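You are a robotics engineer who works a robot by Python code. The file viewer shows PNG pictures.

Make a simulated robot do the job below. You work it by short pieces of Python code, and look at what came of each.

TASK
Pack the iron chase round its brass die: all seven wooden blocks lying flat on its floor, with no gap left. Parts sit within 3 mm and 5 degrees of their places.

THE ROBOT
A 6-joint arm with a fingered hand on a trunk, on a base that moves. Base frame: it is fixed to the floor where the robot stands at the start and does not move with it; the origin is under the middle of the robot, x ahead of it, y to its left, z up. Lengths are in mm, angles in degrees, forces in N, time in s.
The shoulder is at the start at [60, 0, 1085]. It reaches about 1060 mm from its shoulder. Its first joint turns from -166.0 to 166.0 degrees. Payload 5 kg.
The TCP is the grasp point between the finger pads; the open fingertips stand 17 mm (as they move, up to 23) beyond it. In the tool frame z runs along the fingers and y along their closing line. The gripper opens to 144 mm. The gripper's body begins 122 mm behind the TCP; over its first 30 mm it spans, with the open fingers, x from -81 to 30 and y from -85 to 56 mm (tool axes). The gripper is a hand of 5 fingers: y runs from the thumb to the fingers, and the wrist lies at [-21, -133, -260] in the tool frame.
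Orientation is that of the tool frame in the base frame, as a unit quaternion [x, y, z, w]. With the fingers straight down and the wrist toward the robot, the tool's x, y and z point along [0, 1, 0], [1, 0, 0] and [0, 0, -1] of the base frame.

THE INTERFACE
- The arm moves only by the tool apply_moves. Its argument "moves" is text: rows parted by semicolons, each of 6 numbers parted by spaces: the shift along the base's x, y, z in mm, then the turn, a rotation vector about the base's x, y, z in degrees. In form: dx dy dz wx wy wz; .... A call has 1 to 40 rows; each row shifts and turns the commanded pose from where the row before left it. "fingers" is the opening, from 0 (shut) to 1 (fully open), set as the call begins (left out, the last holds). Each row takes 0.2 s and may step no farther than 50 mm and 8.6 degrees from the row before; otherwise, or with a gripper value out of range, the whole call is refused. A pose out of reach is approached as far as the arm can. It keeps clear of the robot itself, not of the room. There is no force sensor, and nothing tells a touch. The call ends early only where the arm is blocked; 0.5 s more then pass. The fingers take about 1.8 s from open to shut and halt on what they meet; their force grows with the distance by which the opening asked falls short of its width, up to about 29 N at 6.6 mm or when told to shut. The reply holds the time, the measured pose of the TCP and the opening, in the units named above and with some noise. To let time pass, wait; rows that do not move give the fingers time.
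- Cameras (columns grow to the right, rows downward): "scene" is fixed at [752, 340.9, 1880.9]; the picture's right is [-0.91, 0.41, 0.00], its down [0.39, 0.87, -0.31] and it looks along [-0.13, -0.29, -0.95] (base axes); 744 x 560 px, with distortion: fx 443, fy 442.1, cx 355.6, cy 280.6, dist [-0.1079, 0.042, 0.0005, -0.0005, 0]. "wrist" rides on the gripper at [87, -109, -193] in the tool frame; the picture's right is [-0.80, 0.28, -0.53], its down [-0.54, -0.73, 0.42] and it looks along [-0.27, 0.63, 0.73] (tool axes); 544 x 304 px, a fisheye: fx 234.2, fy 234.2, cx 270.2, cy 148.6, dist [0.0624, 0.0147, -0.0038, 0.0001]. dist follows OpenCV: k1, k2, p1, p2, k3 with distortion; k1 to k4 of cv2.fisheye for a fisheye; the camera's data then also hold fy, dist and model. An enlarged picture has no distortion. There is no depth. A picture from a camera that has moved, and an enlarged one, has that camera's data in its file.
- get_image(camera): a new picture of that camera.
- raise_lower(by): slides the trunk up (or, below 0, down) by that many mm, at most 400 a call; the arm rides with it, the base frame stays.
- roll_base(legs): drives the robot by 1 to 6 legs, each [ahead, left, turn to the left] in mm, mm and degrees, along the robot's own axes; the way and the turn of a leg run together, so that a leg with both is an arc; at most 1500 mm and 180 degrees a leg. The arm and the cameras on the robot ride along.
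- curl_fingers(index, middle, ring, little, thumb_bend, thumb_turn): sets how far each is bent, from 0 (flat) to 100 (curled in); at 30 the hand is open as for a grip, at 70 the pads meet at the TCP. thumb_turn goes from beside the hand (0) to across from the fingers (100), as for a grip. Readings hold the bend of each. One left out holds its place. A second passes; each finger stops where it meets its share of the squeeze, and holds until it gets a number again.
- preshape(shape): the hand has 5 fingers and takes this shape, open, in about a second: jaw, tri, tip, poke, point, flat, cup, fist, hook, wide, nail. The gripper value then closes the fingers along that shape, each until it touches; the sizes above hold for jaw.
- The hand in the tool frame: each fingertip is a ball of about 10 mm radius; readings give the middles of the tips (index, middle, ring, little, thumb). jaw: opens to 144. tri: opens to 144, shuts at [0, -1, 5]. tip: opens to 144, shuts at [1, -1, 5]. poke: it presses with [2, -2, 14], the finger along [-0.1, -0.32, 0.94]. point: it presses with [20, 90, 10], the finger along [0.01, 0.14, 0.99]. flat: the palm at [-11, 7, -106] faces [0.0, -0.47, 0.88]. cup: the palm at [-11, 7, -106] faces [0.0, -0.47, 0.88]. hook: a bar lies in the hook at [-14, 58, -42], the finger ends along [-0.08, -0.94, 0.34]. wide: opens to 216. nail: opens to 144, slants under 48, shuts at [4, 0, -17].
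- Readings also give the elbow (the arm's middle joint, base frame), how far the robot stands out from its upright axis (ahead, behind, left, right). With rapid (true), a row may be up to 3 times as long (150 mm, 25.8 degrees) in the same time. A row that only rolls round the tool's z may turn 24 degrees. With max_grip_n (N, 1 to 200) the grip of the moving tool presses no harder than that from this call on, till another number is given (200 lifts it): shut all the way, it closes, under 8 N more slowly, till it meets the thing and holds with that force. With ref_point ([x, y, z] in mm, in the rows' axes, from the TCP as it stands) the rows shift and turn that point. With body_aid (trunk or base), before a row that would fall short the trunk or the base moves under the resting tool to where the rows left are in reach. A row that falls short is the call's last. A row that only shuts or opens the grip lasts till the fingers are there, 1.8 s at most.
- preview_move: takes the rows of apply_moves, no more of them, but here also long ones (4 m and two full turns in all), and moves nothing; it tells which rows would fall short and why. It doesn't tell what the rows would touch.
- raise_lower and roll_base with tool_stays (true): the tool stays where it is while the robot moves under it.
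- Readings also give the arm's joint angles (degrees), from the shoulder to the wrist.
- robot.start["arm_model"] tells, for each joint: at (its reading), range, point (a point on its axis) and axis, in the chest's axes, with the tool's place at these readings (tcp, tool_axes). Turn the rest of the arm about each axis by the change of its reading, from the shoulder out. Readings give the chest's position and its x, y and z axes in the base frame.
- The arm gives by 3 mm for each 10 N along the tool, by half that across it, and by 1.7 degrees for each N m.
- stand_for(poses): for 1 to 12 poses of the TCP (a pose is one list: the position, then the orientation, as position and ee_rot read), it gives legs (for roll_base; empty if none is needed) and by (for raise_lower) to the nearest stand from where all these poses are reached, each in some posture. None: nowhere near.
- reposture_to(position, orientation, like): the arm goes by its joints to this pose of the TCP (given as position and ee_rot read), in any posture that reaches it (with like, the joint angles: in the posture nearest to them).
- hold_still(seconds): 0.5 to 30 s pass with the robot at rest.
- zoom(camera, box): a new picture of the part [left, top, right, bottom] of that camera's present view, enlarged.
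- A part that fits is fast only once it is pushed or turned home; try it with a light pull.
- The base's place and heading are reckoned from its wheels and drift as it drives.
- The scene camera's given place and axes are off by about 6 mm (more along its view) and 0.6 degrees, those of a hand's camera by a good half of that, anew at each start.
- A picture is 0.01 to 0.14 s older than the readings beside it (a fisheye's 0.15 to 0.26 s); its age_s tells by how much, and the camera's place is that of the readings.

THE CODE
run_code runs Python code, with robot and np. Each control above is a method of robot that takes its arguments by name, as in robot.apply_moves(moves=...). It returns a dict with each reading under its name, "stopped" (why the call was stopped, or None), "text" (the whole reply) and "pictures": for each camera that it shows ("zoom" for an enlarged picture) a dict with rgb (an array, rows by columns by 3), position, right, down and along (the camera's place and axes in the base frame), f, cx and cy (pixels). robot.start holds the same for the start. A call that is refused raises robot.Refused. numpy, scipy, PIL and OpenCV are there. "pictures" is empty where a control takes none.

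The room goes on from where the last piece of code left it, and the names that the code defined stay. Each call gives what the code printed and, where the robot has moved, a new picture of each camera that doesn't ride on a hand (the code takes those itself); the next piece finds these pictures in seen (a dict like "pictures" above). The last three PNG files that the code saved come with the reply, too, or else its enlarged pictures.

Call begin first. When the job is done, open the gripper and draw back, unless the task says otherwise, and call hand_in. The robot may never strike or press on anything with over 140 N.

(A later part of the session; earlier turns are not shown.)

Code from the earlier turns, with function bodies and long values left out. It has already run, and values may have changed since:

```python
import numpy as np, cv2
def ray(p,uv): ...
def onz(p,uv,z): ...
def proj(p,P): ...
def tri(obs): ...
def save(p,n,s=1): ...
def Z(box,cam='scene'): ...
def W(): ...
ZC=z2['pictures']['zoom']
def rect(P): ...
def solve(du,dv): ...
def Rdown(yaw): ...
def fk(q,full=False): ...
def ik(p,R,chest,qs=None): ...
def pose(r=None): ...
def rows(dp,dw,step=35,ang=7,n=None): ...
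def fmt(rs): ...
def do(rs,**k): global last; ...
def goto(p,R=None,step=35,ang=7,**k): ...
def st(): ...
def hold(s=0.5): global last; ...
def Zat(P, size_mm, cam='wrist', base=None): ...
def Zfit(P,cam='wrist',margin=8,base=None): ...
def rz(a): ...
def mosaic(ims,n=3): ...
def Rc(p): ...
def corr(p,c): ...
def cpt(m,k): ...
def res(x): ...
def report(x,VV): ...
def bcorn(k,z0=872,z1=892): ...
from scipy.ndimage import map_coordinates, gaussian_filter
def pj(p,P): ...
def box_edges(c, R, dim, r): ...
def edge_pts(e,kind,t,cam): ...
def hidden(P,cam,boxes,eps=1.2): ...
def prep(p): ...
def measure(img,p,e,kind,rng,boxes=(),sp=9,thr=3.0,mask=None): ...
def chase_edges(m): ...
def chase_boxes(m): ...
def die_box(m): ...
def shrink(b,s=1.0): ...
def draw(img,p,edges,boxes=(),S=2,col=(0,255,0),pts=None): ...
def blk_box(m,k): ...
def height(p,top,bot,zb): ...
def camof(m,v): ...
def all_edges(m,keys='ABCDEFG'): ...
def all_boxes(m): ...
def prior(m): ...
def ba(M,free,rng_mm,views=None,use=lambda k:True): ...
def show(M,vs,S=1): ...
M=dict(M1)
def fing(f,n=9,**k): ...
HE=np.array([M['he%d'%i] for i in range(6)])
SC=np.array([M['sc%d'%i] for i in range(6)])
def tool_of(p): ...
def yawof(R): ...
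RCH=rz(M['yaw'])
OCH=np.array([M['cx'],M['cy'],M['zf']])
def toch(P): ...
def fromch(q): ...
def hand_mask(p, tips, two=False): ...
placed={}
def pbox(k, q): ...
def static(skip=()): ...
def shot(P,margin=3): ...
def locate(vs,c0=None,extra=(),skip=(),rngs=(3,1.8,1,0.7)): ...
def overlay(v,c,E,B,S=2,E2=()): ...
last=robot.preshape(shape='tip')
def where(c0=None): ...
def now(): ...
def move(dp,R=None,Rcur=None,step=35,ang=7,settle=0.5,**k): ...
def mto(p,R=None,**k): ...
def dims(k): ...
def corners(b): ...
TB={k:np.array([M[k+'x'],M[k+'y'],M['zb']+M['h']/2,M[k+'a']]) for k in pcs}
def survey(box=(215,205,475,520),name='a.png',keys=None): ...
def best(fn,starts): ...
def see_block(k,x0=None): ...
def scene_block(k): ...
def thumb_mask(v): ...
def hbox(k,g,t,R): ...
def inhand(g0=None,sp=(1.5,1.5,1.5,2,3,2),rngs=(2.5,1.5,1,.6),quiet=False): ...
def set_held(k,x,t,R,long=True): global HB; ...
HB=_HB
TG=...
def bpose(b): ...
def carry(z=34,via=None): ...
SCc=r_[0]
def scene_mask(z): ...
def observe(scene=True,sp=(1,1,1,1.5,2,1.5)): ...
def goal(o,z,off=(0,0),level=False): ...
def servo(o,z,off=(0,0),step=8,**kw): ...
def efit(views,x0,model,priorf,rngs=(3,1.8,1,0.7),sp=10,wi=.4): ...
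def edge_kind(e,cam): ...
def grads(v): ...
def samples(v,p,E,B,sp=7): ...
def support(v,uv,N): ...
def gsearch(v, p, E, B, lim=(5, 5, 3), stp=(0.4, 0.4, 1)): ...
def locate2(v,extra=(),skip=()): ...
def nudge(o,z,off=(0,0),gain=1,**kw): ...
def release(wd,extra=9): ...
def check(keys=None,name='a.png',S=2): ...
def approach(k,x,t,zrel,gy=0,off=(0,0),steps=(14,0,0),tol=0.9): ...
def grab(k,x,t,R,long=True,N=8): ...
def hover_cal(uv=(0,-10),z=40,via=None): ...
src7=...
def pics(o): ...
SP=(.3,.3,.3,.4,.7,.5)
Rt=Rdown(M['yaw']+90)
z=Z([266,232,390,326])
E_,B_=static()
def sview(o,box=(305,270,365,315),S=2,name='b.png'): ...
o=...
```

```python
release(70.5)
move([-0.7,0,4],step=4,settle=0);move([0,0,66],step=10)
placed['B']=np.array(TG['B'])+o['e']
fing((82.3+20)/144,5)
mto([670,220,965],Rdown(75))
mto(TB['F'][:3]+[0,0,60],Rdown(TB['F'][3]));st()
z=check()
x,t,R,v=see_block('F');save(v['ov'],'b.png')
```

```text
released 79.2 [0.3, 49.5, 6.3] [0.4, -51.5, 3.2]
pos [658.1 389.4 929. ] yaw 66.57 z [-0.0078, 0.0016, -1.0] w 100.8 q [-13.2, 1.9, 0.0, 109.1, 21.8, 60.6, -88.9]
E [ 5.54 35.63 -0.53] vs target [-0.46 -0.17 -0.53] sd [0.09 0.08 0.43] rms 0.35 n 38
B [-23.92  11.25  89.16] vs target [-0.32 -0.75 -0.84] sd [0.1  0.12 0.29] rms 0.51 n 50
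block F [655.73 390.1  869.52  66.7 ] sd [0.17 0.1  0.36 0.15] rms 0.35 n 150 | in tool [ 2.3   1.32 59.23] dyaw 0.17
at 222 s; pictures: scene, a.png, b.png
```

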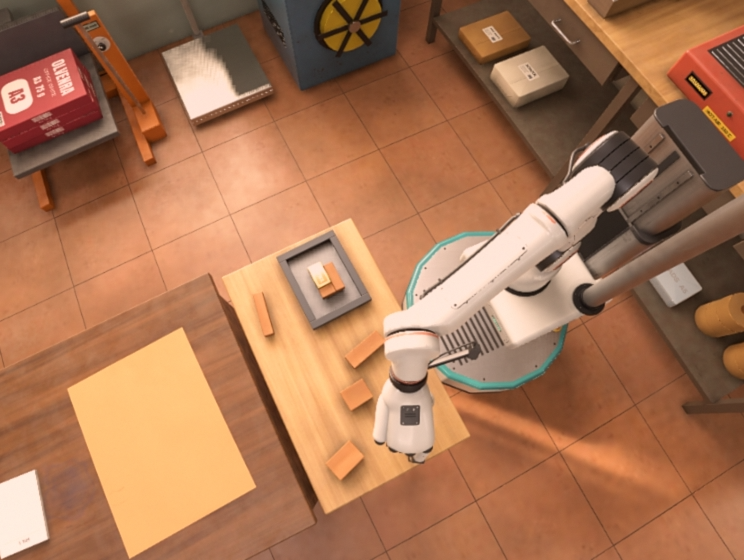

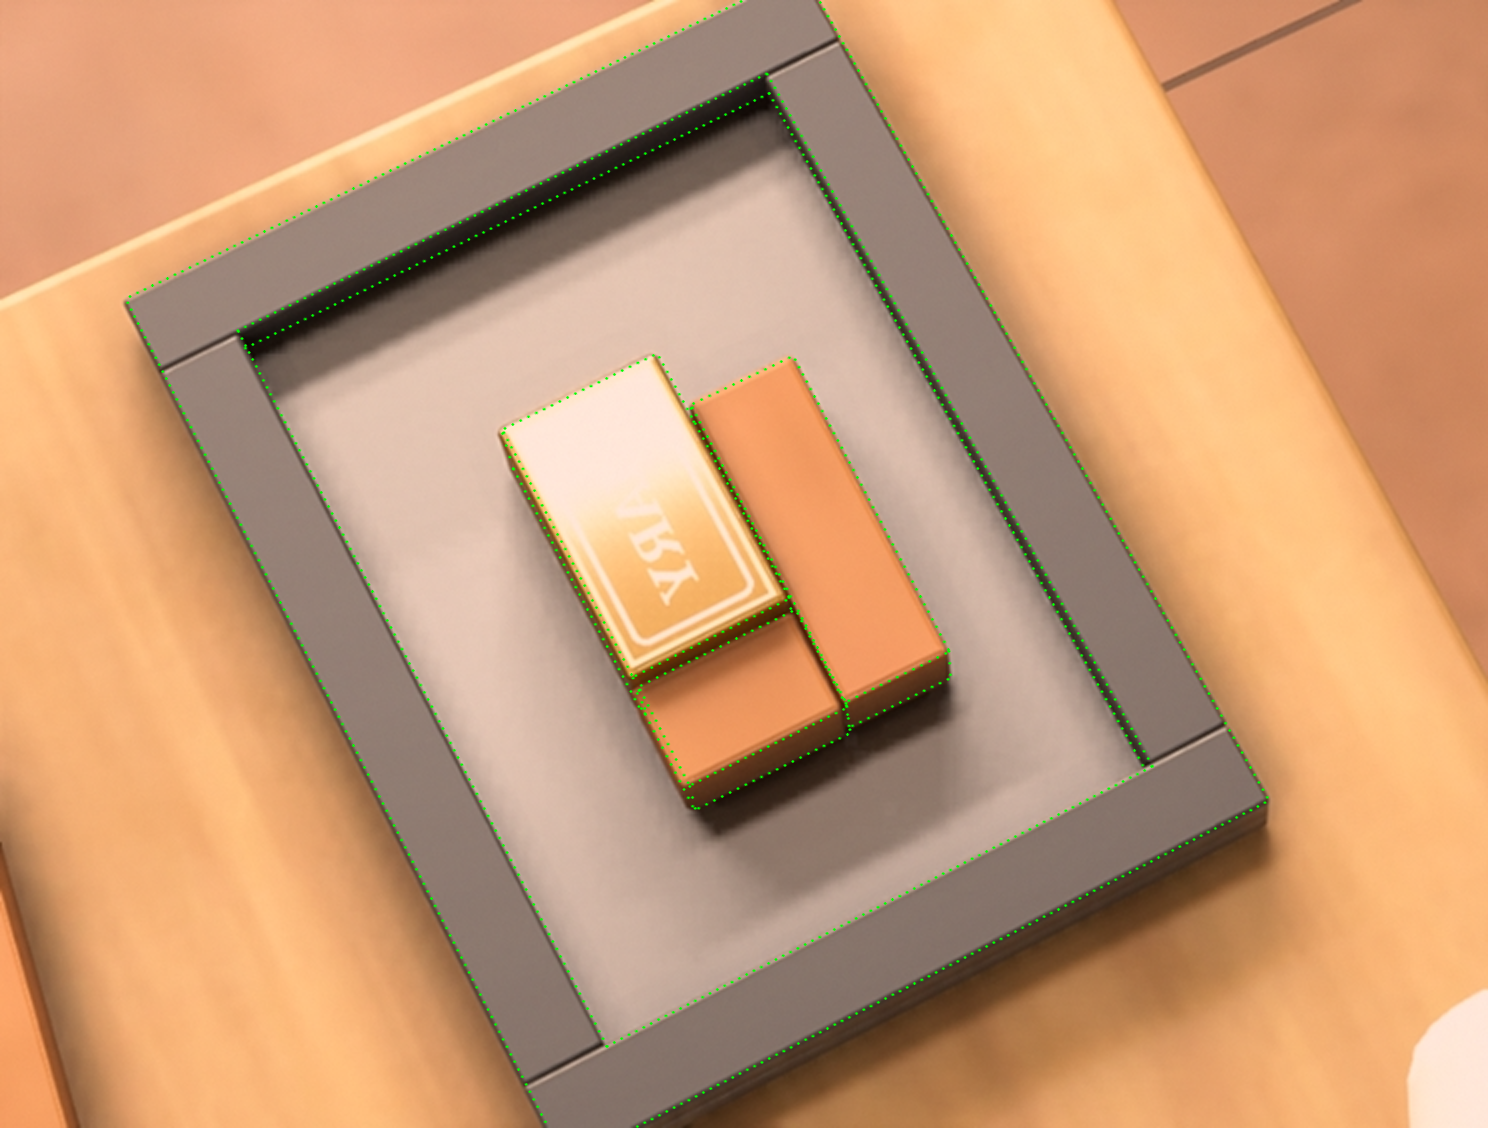

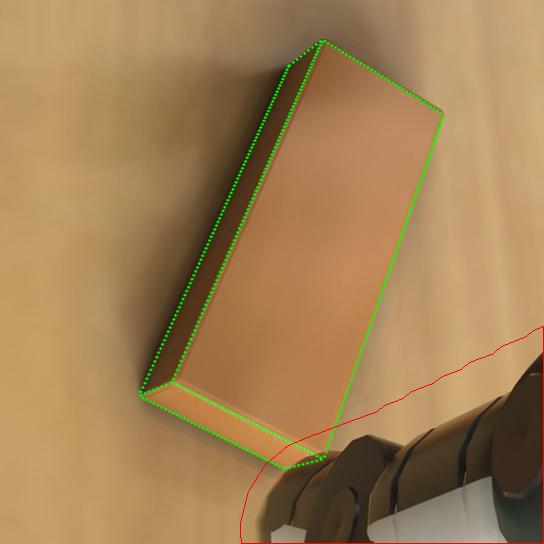

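```python
def topview(z,zh,lim=(-75,75,-100,100),s=5,c=None):
    p=corr(z,SC+SCc) if z['cam']=='scene' else corr(z,HE+c)
    us=np.arange(lim[1],lim[0],-1/s);vs=np.arange(lim[3],lim[2],-1/s)
    UU,VV=np.meshgrid(us,vs,indexing='ij');P=np.stack([UU,VV,np.full_like(UU,zh)],-1)@RCH.T+OCH
    uv=pj(p,P).astype(np.float32);return cv2.remap(z['rgb'],uv[...,0],uv[...,1],cv2.INTER_CUBIC)
z1=Z([265,220,385,340]);z1['cam']='scene'
a=topview(ZC,23.2,(-20,32,-42,32),10);b=topview(z1,23.2,(-20,32,-42,32),10)
save(np.vstack([a,b]),'a.png')
ga,gb=[cv2.cvtColor(i,cv2.COLOR_RGB2GRAY).astype(np.float32) for i in(a,b)]
def hp(g): return gaussian_filter(g,1.5)-gaussian_filter(g,8)
m=np.zeros(ga.shape,np.uint8);m[100:420,95:400]=1
wm=np.eye(2,3,dtype=np.float32);cc,wm=cv2.findTransformECC(hp(ga),hp(gb),wm,cv2.MOTION_EUCLIDEAN,(3,100,1e-6),m,1)
cen=np.array([379,261,1.]);d=wm@cen-cen[:2];print(cc,'die shift u,v',-d[1]/10,-d[0]/10,'turn',np.degrees(np.arctan2(wm[1,0],wm[0,0])))
a=topview(ZC,10.1,(-85,85,-108,108),4);b=topview(z1,10.1,(-85,85,-108,108),4)
save(cv2.absdiff(a,b)*3,'b.png')
```

```text
0.9956079508737099 die shift u,v -0.00037778545374749227 -0.00015979021991370247 turn -0.006992005
at 222 s; pictures: a.png, b.png
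```

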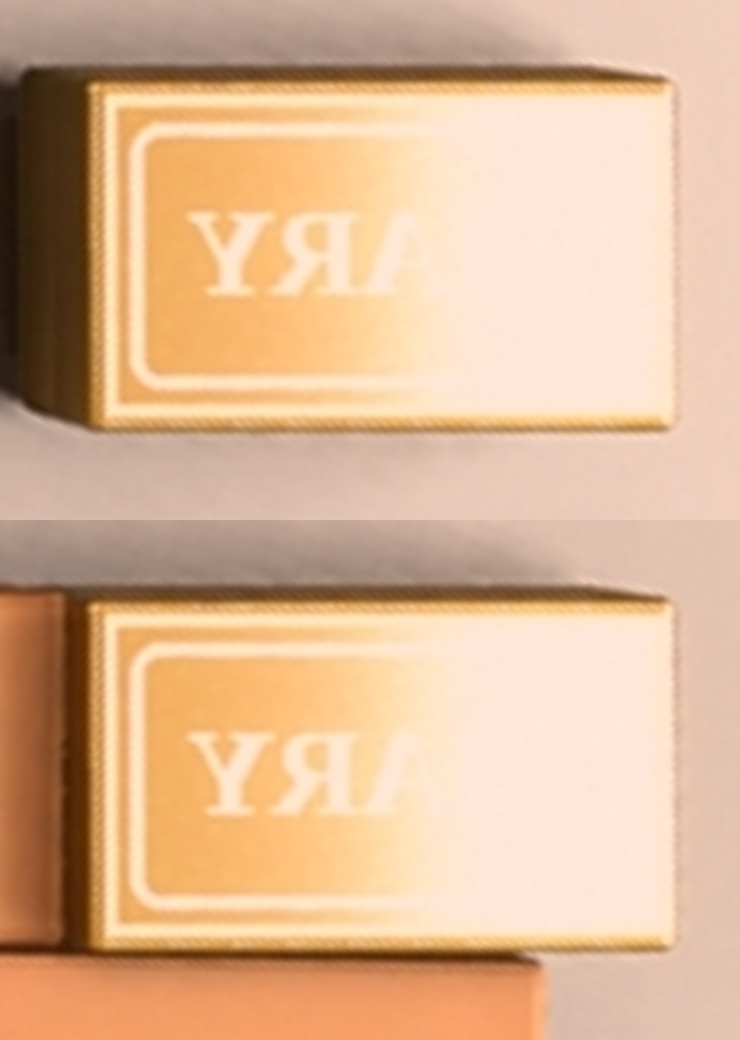

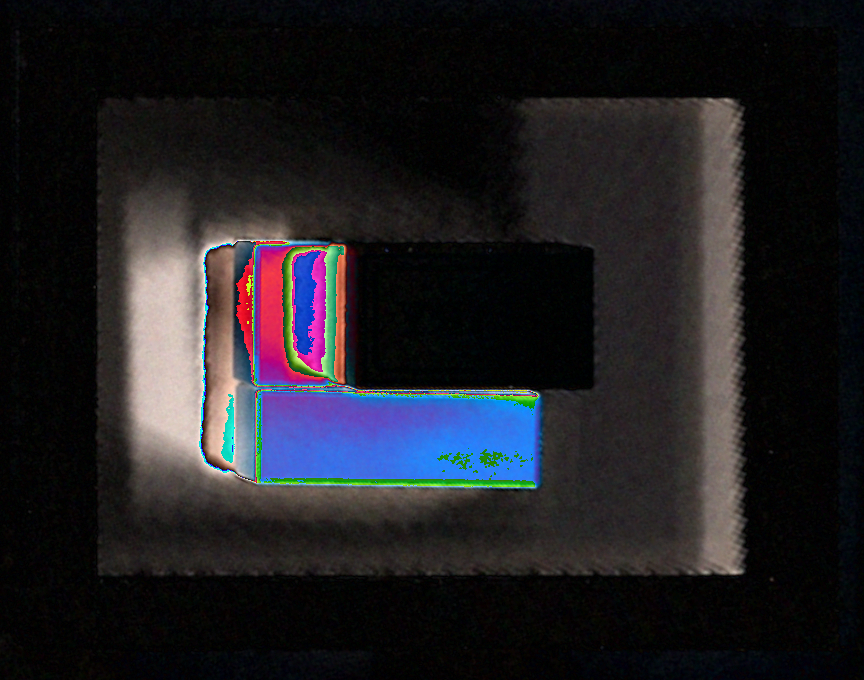

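```python
x,t,R,v=see_block('F')
x,t,R,v=approach('F',x,t,11,steps=(30,15,4,0,0))
grab('F',x,t,R)
hover_cal()
o=observe(sp=(1,1,1,1,1,1));o=observe(sp=(1,1,1,1,1,1));save(o['sov'],'b.png');save(o['bov'],'c.png')
```

```text
block F [655.79 390.11 869.4   66.68] sd [0.17 0.1  0.35 0.15] rms 0.33 n 150 | in tool [ 2.25  1.35 59.36] dyaw 0.15
block F [655.32 390.06 870.36  66.62] sd [0.17 0.1  0.33 0.14] rms 0.31 n 145 | in tool [ 0.13  0.91 39.92] dyaw 0.06
block F [656.08 390.02 869.41  66.76] sd [0.18 0.1  0.32 0.15] rms 0.33 n 139 | in tool [-1.51 -0.17 26.73] dyaw 0.25
block F [654.29 389.02 869.26  66.63] sd [0.17 0.1  0.29 0.14] rms 0.32 n 144 | in tool [ 0.65 -0.22 14.21] dyaw -0.39
block F [654.86 390.67 869.67  66.69] sd [0.17 0.1  0.28 0.14] rms 0.29 n 142 | in tool [ 0.2  -0.42 10.24] dyaw -0.38
held [ 0.2  -0.42 10.24  0.22  0.06  0.38]
width 77.5 [-0.4, 48.4, 6.2] [-0.1, -51.9, 3.8]
inhand [ 0.29 -1.71 10.74 -0.09  0.34 -0.02] sd [0.2  0.24 0.45 0.37 0.49 0.17] rms 0.33 n 149 w 77.5
inhand [ 0.38 -1.   11.6  -0.02  0.17  1.17] sd [0.18 0.21 0.42 0.36 0.53 0.16] rms 0.31 n 147 w 78.5
F err u -39.76 v -16.21 yaw -89.29 | bottom 40.6 (low 40.2) tilt [-0.41 -0.3 ] | tcp z 61.5 g [-0.97 -1.22 11.92 -0.83  0.02 -0.72] dg [-0.5   0.54  1.05] rms 0.48 n 289 sup 0.68
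F err u -39.73 v -16.27 yaw -89.17 | bottom 40.5 (low 39.8) tilt [-0.8  -0.35] | tcp z 61.5 g [-1.07 -1.24 11.97 -1.25  0.1  -0.85] dg [-0.38  0.42  0.8 ] rms 0.48 n 288 sup 0.70
at 240 s; pictures: scene, a.png, b.png, c.png
```

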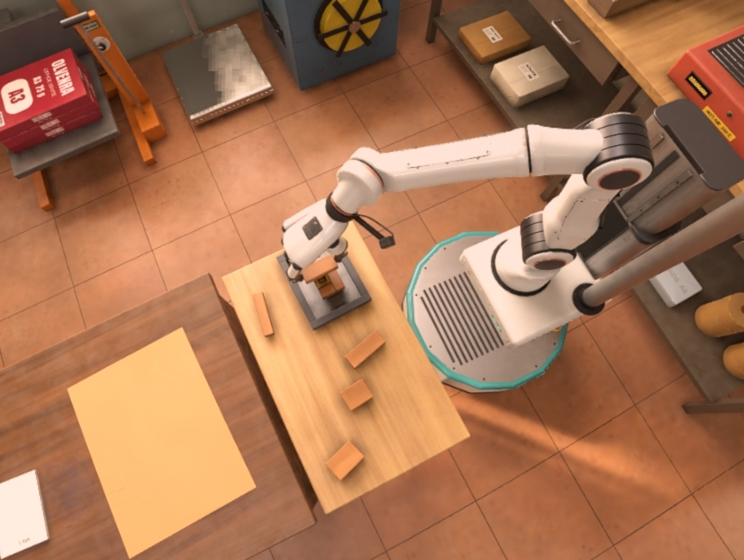

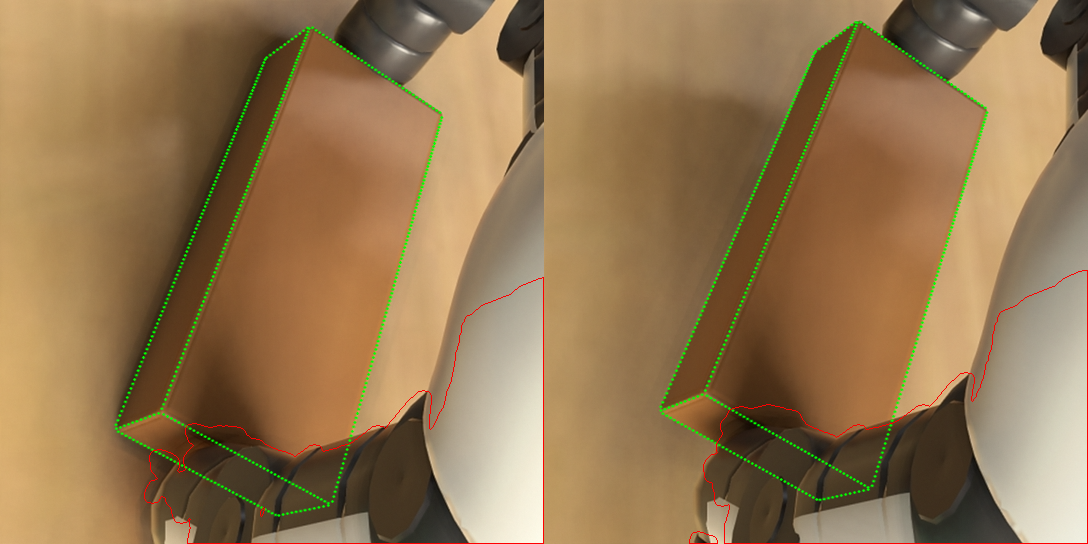

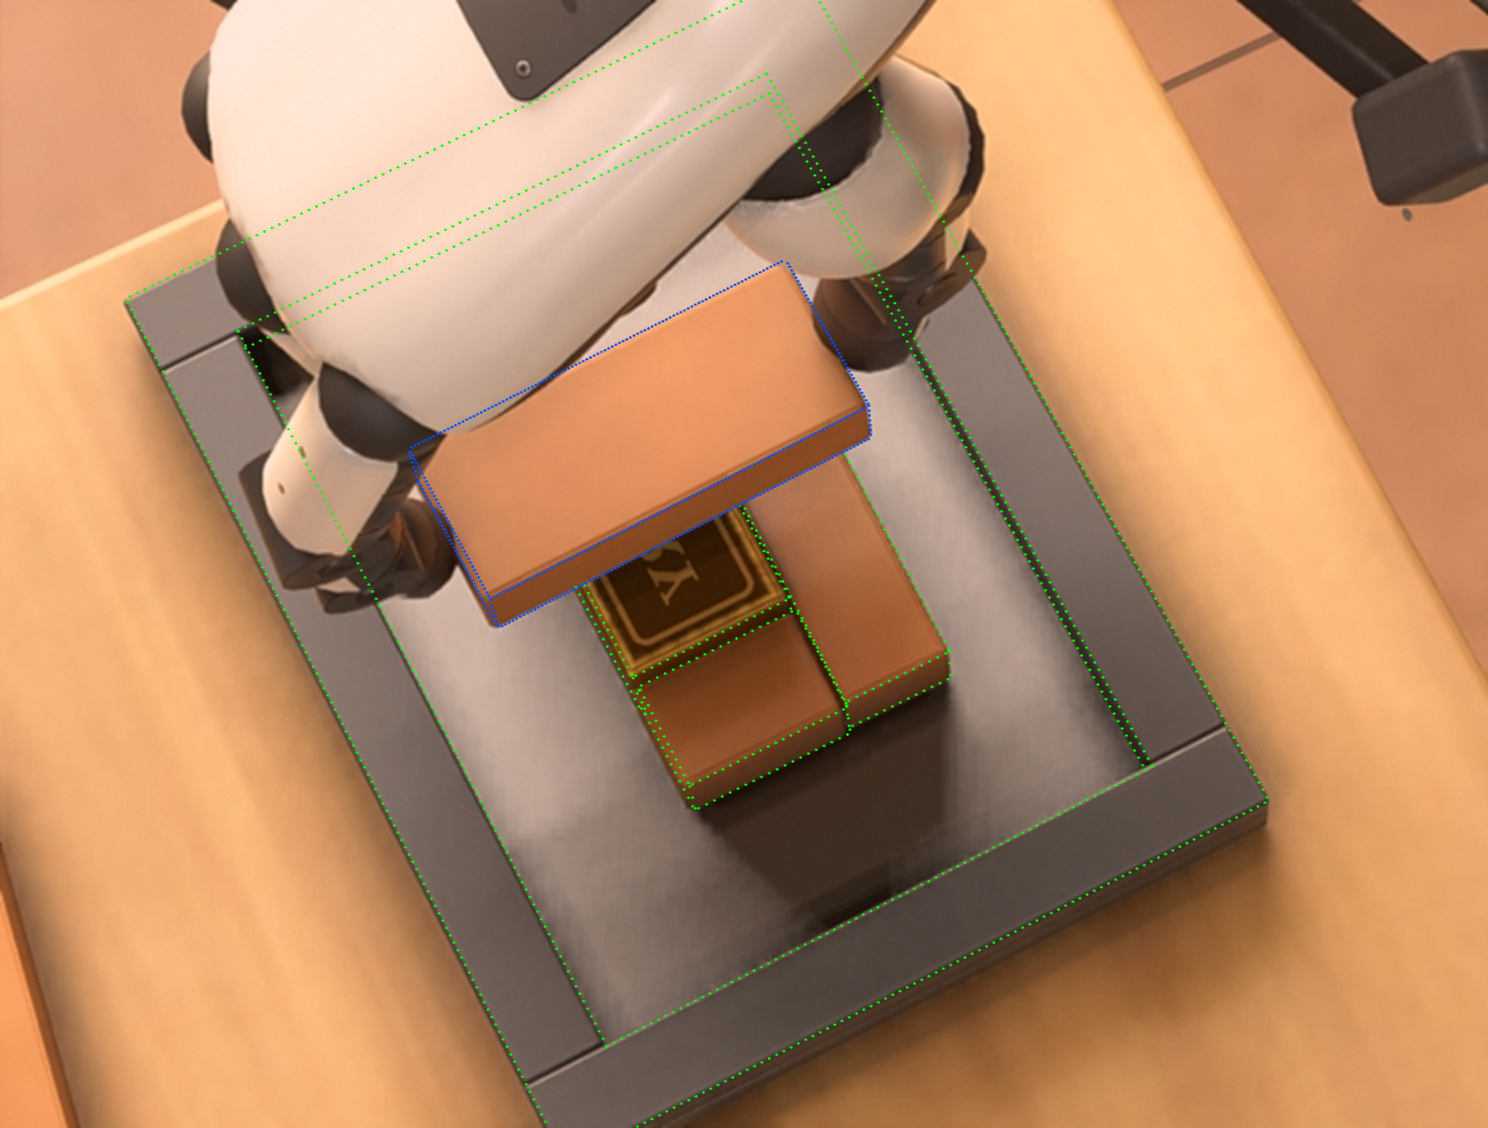

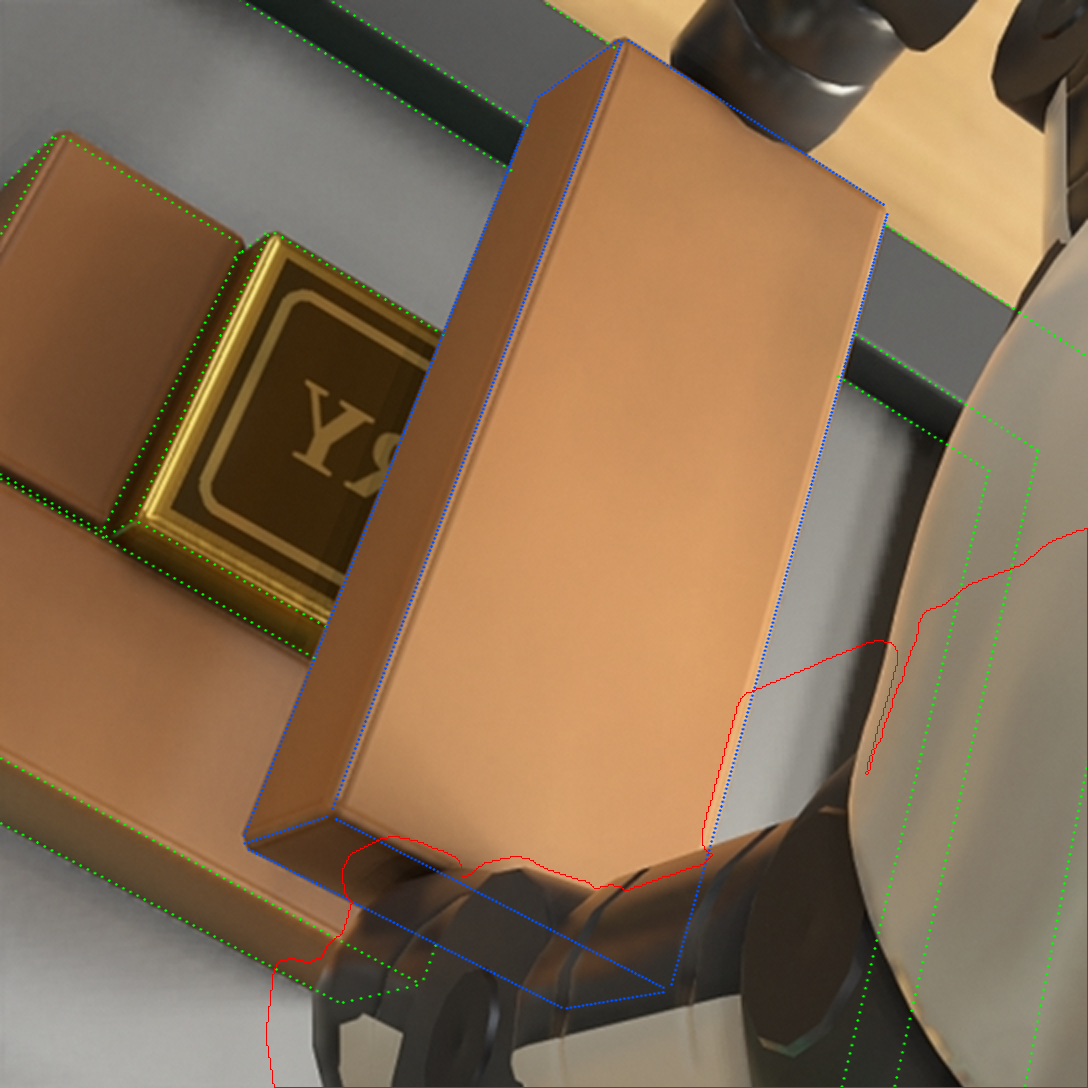

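```python
def hidden(P,cam,boxes,eps=1.2):
    hid=np.zeros(len(P),bool);near=np.zeros(len(P),int)
    for c,R,dim in boxes:
        o=(cam-c)@R;d=(P-cam)@R;h=np.array(dim)/2
        with np.errstate(all='ignore'):
            t1=(-h-o)/d;t2=(h-o)/d
        tn=np.minimum(t1,t2).max(1);tf=np.maximum(t1,t2).min(1)
        hid|=(tn<tf)&(tn<1-eps/np.linalg.norm(d,axis=1))&(tf>0)
        near+=np.linalg.norm(np.maximum(np.abs((P-c)@R)-h,0),axis=1)<NEAR
    return hid|(near>=2)
NEAR=2.8
_draw=draw
def draw(*a,**k):
    global NEAR
    NEAR=-1
    try: return _draw(*a,**k)
    finally: NEAR=2.8
src7=src7.replace("(ps,be,B)]","(ps,be,B+[shrink(hb,.5)])]");exec(src7)
def pics(o):
    save(o['ov'],'a.png');save(o['bov'],'c.png')
    if 'sov' in o: save(o['sov'],'b.png')
def refit(views,keys=None,extra=()):
    # views: list of (picture, corrected camera)
    for k in (keys or list(placed)):
        E,B=static(skip=[k]);B=B+list(extra)
        x,sd,rms,n=efit([v for v,p in views],np.array(placed[k],float),lambda x:[(p,box_edges(*pbox(k,x),.9),B+[shrink(pbox(k,x))]) for v,p in views],lambda x:(x-placed[k])/2,rngs=(1.8,1.2,.8))
        placed[k]=x;print(k,x,'vs target',x-TG[k],'sd',sd,'rms %.2f n %d'%(rms,n))
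refit([(z,corr(z,SC+SCc))])
refit([(o['v'],corr(o['v'],HE+o['c']))],extra=[o['hb']])
for i in range(4):
    hold(1.5);g,v=inhand(sp=(1,1,1,.5,.5,1));print(last['fingertips'][0],last['fingertips'][4])
```

```text
E [ 5.61 35.51 -0.71] vs target [-0.39 -0.29 -0.71] sd [0.14 0.11 0.58] rms 0.50 n 24
B [-23.95  11.25  89.17] vs target [-0.35 -0.75 -0.83] sd [0.11 0.12 0.31] rms 0.60 n 34
E [ 6.47 35.6  -0.64] vs target [ 0.47 -0.2  -0.64] sd [0.17 0.11 0.54] rms 0.14 n 21
B [-23.99  11.66  88.97] vs target [-0.39 -0.34 -1.03] sd [0.11 0.14 0.33] rms 0.07 n 35
inhand [-0.18 -1.28 11.33 -0.92  0.29  0.1 ] sd [0.17 0.2  0.41 0.35 0.38 0.16] rms 0.30 n 139 w 77.1
[0.4, 49.0, 5.8] [1.0, -51.5, 3.8]
inhand [-0.21 -1.28 11.39 -0.96  0.3   0.09] sd [0.18 0.21 0.41 0.36 0.37 0.16] rms 0.28 n 137 w 77.1
[0.4, 49.0, 5.8] [1.0, -51.5, 3.8]
inhand [-0.21 -1.39 11.43 -1.08  0.24  0.05] sd [0.17 0.2  0.4  0.35 0.38 0.16] rms 0.29 n 140 w 78.0
[0.4, 49.0, 5.8] [-0.2, -51.8, 3.8]
inhand [-0.21 -1.39 11.42 -1.09  0.24  0.05] sd [0.17 0.2  0.4  0.35 0.37 0.16] rms 0.29 n 139 w 78.0
[0.4, 49.0, 5.8] [-0.2, -51.8, 3.8]
at 246 s; pictures: scene, 659_zoom.png, 663_zoom.png, 667_zoom.png
```

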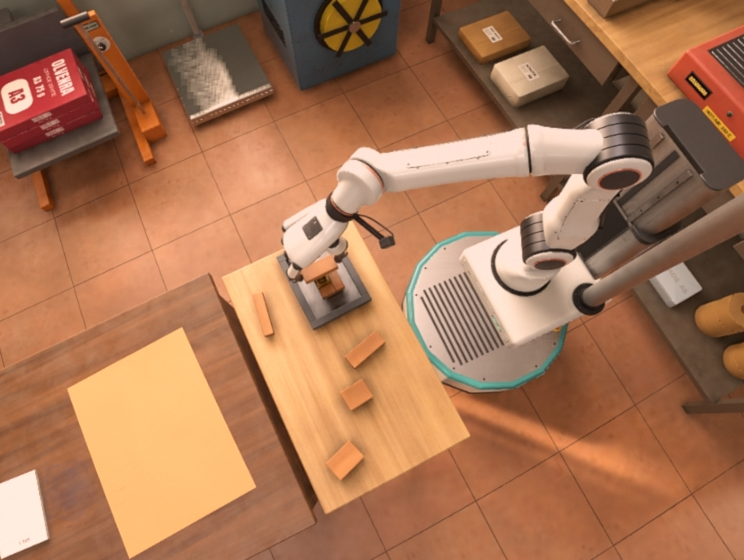

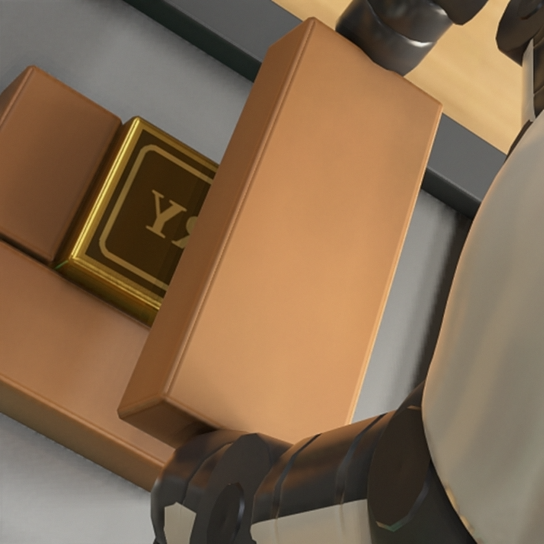

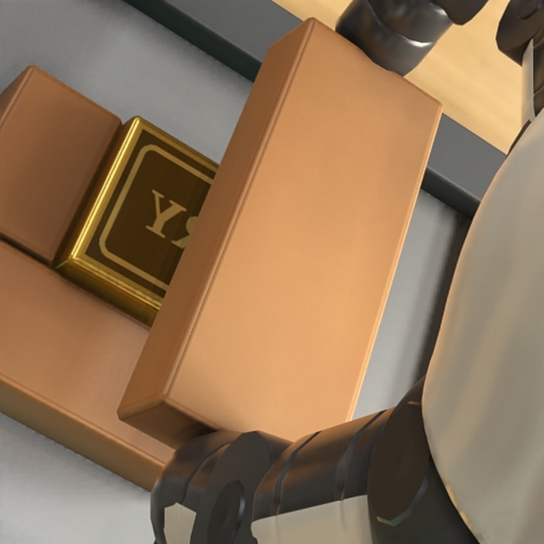

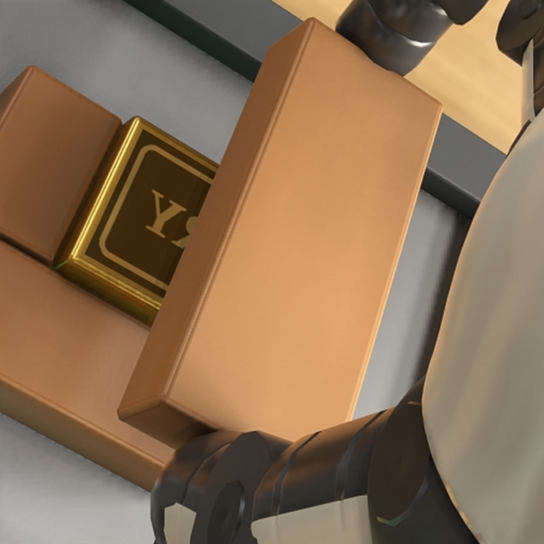

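```python
HB['g']=g
for i in range(12):
    hold(1.5);g,v=inhand(sp=(1,1,.5,.3,.3,1),quiet=True);print(last['time_s'],g,last['width'],last['fingertips'][0],last['fingertips'][4],last['bend'])
save(v['ov'],'a.png')
```

```text
247.5 [-0.16 -1.4  11.35 -0.98  0.28  0.09] 78.0 [0.4, 49.0, 5.8] [-0.2, -51.8, 3.8] [49.0, 100.0, 100.0, 100.0, 48.0, 100.0]
249.0 [-0.15 -1.4  11.33 -0.99  0.27  0.09] 78.0 [0.4, 49.0, 5.8] [-0.2, -51.8, 3.8] [49.0, 100.0, 100.0, 100.0, 48.0, 100.0]
250.5 [-0.16 -1.4  11.35 -0.98  0.28  0.1 ] 78.0 [0.4, 49.0, 5.8] [-0.2, -51.8, 3.8] [49.0, 100.0, 100.0, 100.0, 48.0, 100.0]
252.0 [-0.16 -1.4  11.35 -0.97  0.28  0.09] 78.0 [0.4, 49.0, 5.8] [-0.2, -51.8, 3.8] [49.0, 100.0, 100.0, 100.0, 48.0, 100.0]
253.5 [-0.15 -1.4  11.33 -0.99  0.28  0.09] 78.0 [0.4, 49.0, 5.8] [-0.2, -51.8, 3.8] [49.0, 100.0, 100.0, 100.0, 48.0, 100.0]
255.0 [-0.15 -1.4  11.32 -1.    0.27  0.08] 78.0 [0.4, 49.0, 5.8] [-0.2, -51.8, 3.8] [49.0, 100.0, 100.0, 100.0, 48.0, 100.0]
256.5 [-0.15 -1.41 11.33 -0.99  0.27  0.09] 78.0 [0.4, 49.0, 5.8] [-0.2, -51.8, 3.8] [49.0, 100.0, 100.0, 100.0, 48.0, 100.0]
258.0 [-0.16 -1.4  11.34 -0.97  0.28  0.09] 78.0 [0.4, 49.0, 5.8] [-0.2, -51.8, 3.8] [49.0, 100.0, 100.0, 100.0, 48.0, 100.0]
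259.5 [-0.14 -1.41 11.31 -1.    0.28  0.09] 78.0 [0.4, 49.0, 5.8] [-0.2, -51.8, 3.8] [49.0, 100.0, 100.0, 100.0, 48.0, 100.0]
261.0 [-0.15 -1.4  11.33 -0.99  0.27  0.09] 78.0 [0.4, 49.0, 5.8] [-0.2, -51.8, 3.8] [49.0, 100.0, 100.0, 100.0, 48.0, 100.0]
262.5 [-0.16 -1.4  11.36 -0.98  0.28  0.09] 78.0 [0.4, 49.0, 5.8] [-0.2, -51.8, 3.8] [49.0, 100.0, 100.0, 100.0, 48.0, 100.0]
264.0 [-0.16 -1.4  11.34 -0.98  0.28  0.09] 78.0 [0.4, 49.0, 5.8] [-0.2, -51.8, 3.8] [49.0, 100.0, 100.0, 100.0, 48.0, 100.0]
at 264 s; pictures: scene, a.png
```

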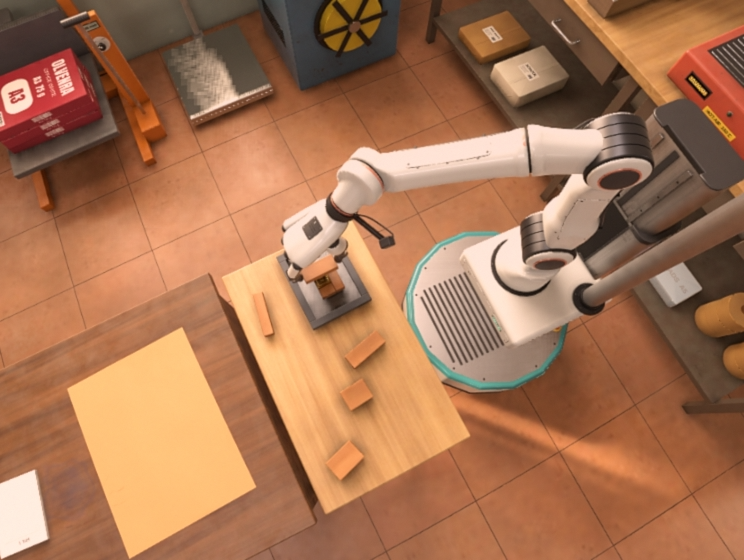

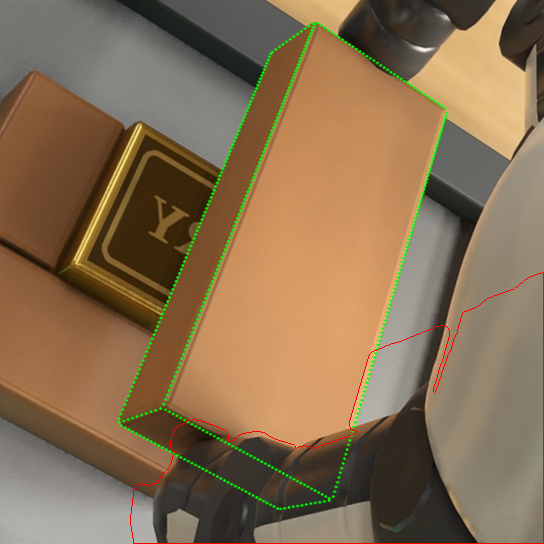

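```python
placed['E']=np.array([6.4,35.6,-.6]);placed['B']=np.array([-23.95,11.5,89.1])
o=observe(sp=(1,1,1,1,1,1));o=observe(sp=(1,1,1,1,1,1))
HB['anchor']=HB['g'].copy();SP=(1.5,1.5,.3,.4,.7,1.5)
def nudge(o,z,off=(0,0),gain=1,yaw=False,**kw):
    d=np.r_[gain*(np.array(off)-o['e'][:2]),z-o['z']]
    do(rows(RCH@d,np.array([0,0,-o['e'][2] if yaw else 0]),6));hold(1.5);return observe(**kw)
def servo(o,z,off=(0,0),step=8,**kw):
    dp,dw=goal(o,z,off);do(rows(dp,dw,step,4));hold(1.5);return observe(**kw)
Rt=Rdown(M['yaw']-90)
move([0,0,12]);mto(fromch([44,6,50+9])-Rt@HB['g'][:3],Rt,step=20,ang=6,settle=2);st()
o=observe(scene=False,sp=SP)
o=servo(o,29,off=(2,0),scene=False,sp=SP);pics(o);sview(o,(266,232,390,326))
```

```text
F err u -39.63 v -15.68 yaw -89.91 | bottom 40.4 (low 39.6) tilt [-0.85 -0.63] | tcp z 61.6 g [-0.55 -0.99 12.08 -1.22  0.4  -0.08] dg [-0.48  0.52  0.98] rms 0.35 n 248 sup 0.71
F err u -39.58 v -15.73 yaw -89.85 | bottom 40.3 (low 39.3) tilt [-1.08 -0.71] | tcp z 61.6 g [-0.6  -0.93 12.24 -1.45  0.48 -0.15] dg [-0.44  0.47  0.89] rms 0.35 n 248 sup 0.71
pos [745.7  11.6 935.6] yaw -85.64 z [-0.0039, -0.0022, -1.0] w 78.0 q [1.4, 13.6, 0.0, 93.7, -64.2, 86.8, 70.9]
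F err u 4.59 v -0.24 yaw 0.26 | bottom 46.8 (low 45.9) tilt [-0.02  1.29] | tcp z 67.9 g [-0.37 -1.18 12.03 -1.3   0.32 -0.14] dg [0. 0. 0.] rms 0.47 n 182 sup 0.68
F err u 1.68 v 0.16 yaw -0.24 | bottom 29.2 (low 28.1) tilt [-0.25  1.36] | tcp z 50.3 g [-0.4  -1.18 12.08 -1.25  0.28 -0.04] dg [0. 0. 0.] rms 0.39 n 170 sup 0.71
at 274 s; pictures: scene, a.png, c.png, b.png
```

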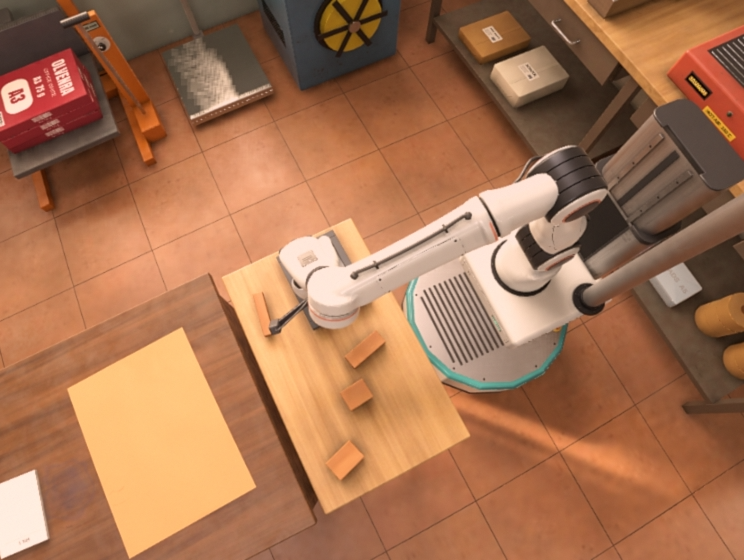

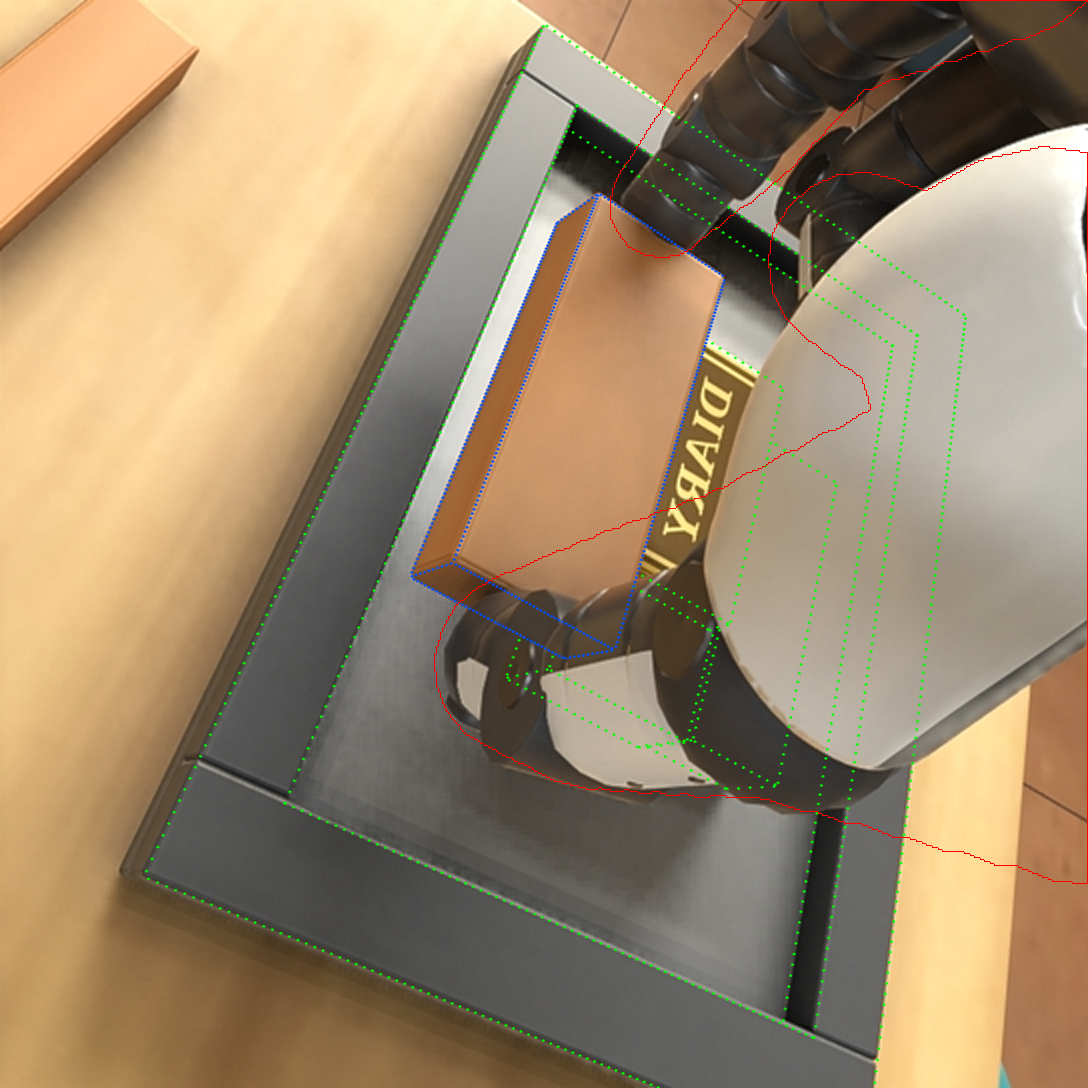

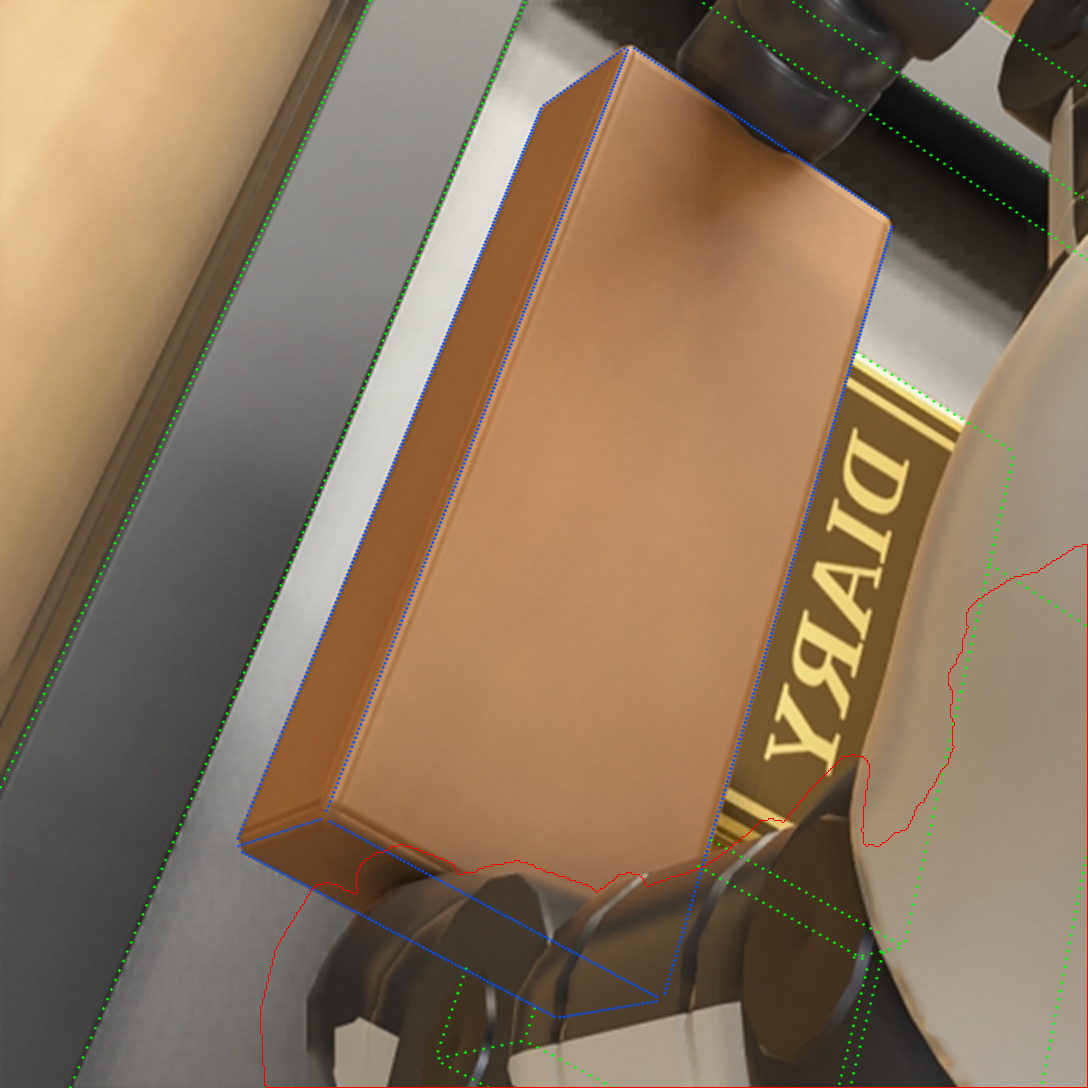

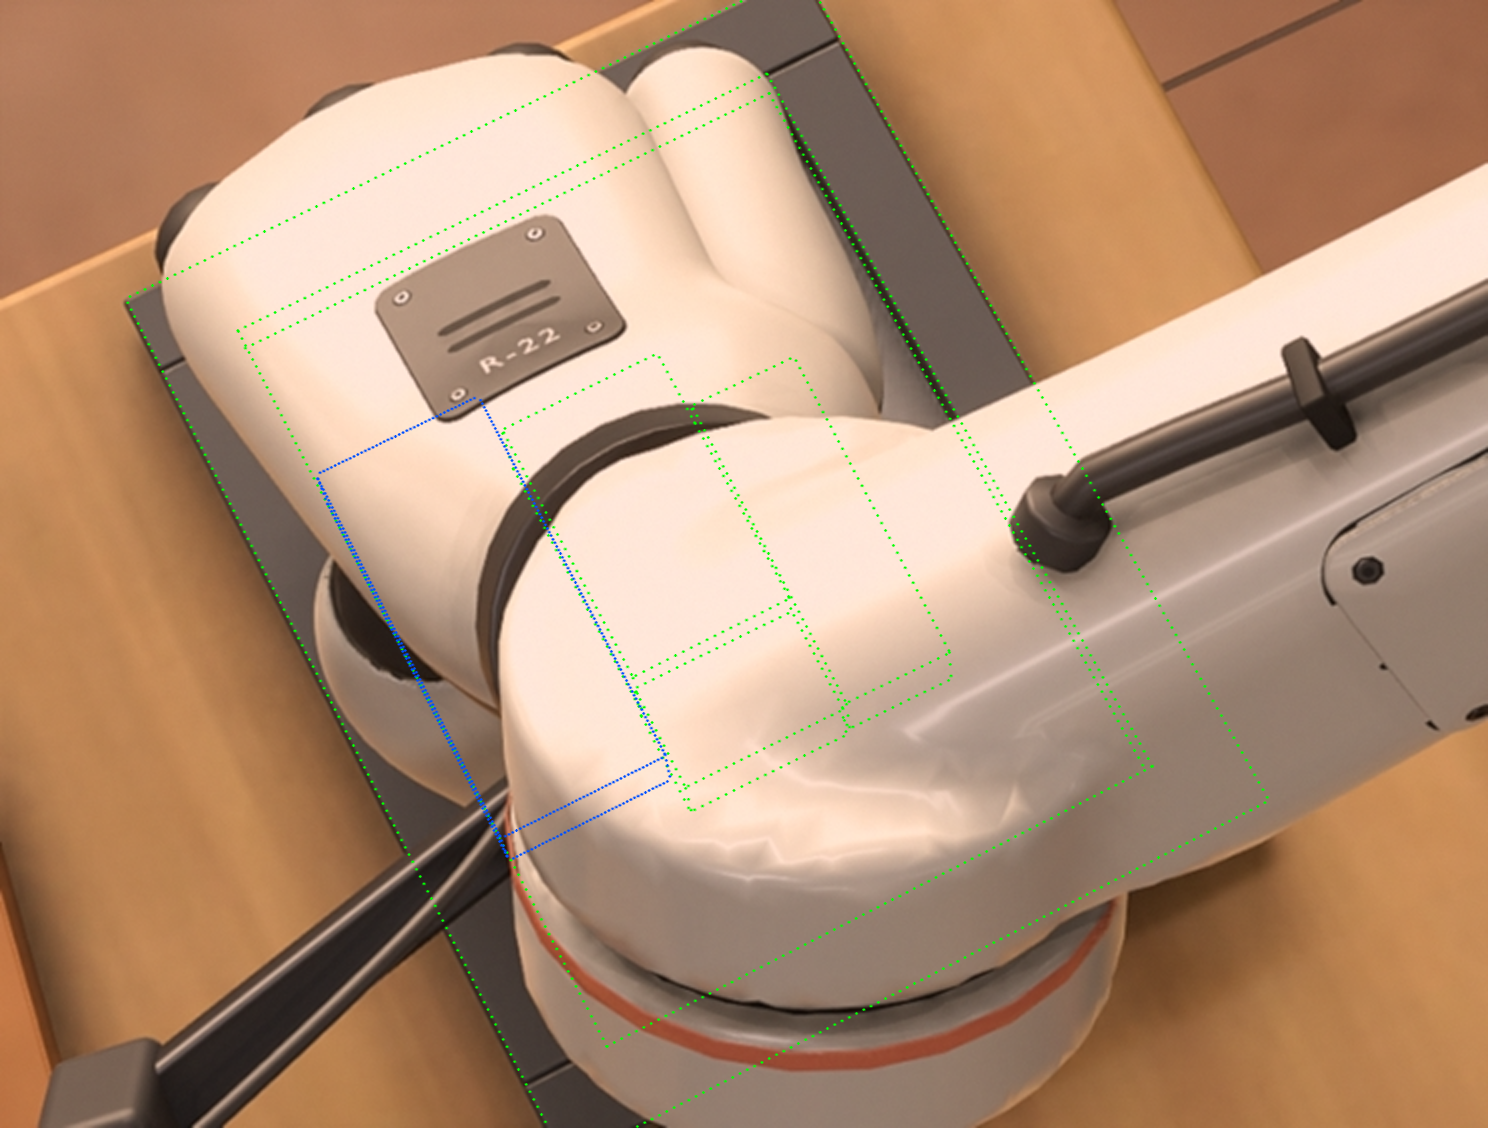

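```python
kw=dict(scene=False,sp=SP)
o=nudge(o,21,off=(2.2,0),**kw)
o=nudge(o,14,off=(1.8,0),**kw)
for i in range(5):
    o=nudge(o,13,off=(0,0),yaw=abs(o['e'][2])>.3,**kw)
    if abs(o['e'][0])<0.35 and abs(o['e'][1])<0.9 and abs(o['e'][2])<.35 and o['z']<14: break
pics(o)
```

```text
F err u 2.78 v -0.39 yaw -0.26 | bottom 21.1 (low 20.0) tilt [-0.23  1.38] | tcp z 42.2 g [-0.39 -1.19 12.01 -1.22  0.24  0.01] dg [0. 0. 0.] rms 0.45 n 163 sup 0.68
F err u 1.64 v 1.20 yaw -0.10 | bottom 13.4 (low 12.0) tilt [-0.31  1.7 ] | tcp z 34.4 g [-0.39 -1.32 11.97 -1.44  0.29 -0.09] dg [0. 0. 0.] rms 0.38 n 144 sup 0.68
F err u -0.46 v -0.38 yaw -0.05 | bottom 13.4 (low 12.0) tilt [-0.44  1.68] | tcp z 34.4 g [-0.34 -1.3  12.   -1.45  0.4  -0.13] dg [0. 0. 0.] rms 0.32 n 163 sup 0.67
F err u -0.45 v -0.35 yaw -0.05 | bottom 13.4 (low 12.1) tilt [-0.48  1.65] | tcp z 34.5 g [-0.34 -1.31 12.01 -1.42  0.43 -0.12] dg [0. 0. 0.] rms 0.32 n 163 sup 0.65
F err u 0.40 v -0.18 yaw -0.03 | bottom 12.3 (low 11.0) tilt [-0.31  1.66] | tcp z 33.4 g [-0.38 -1.3  11.99 -1.37  0.29 -0.16] dg [0. 0. 0.] rms 0.33 n 145 sup 0.67
F err u 0.18 v -0.47 yaw -0.03 | bottom 13.2 (low 11.9) tilt [-0.24  1.73] | tcp z 34.4 g [-0.38 -1.27 12.1  -1.42  0.28 -0.16] dg [0. 0. 0.] rms 0.34 n 161 sup 0.67
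at 286 s; pictures: scene, a.png, c.png
```

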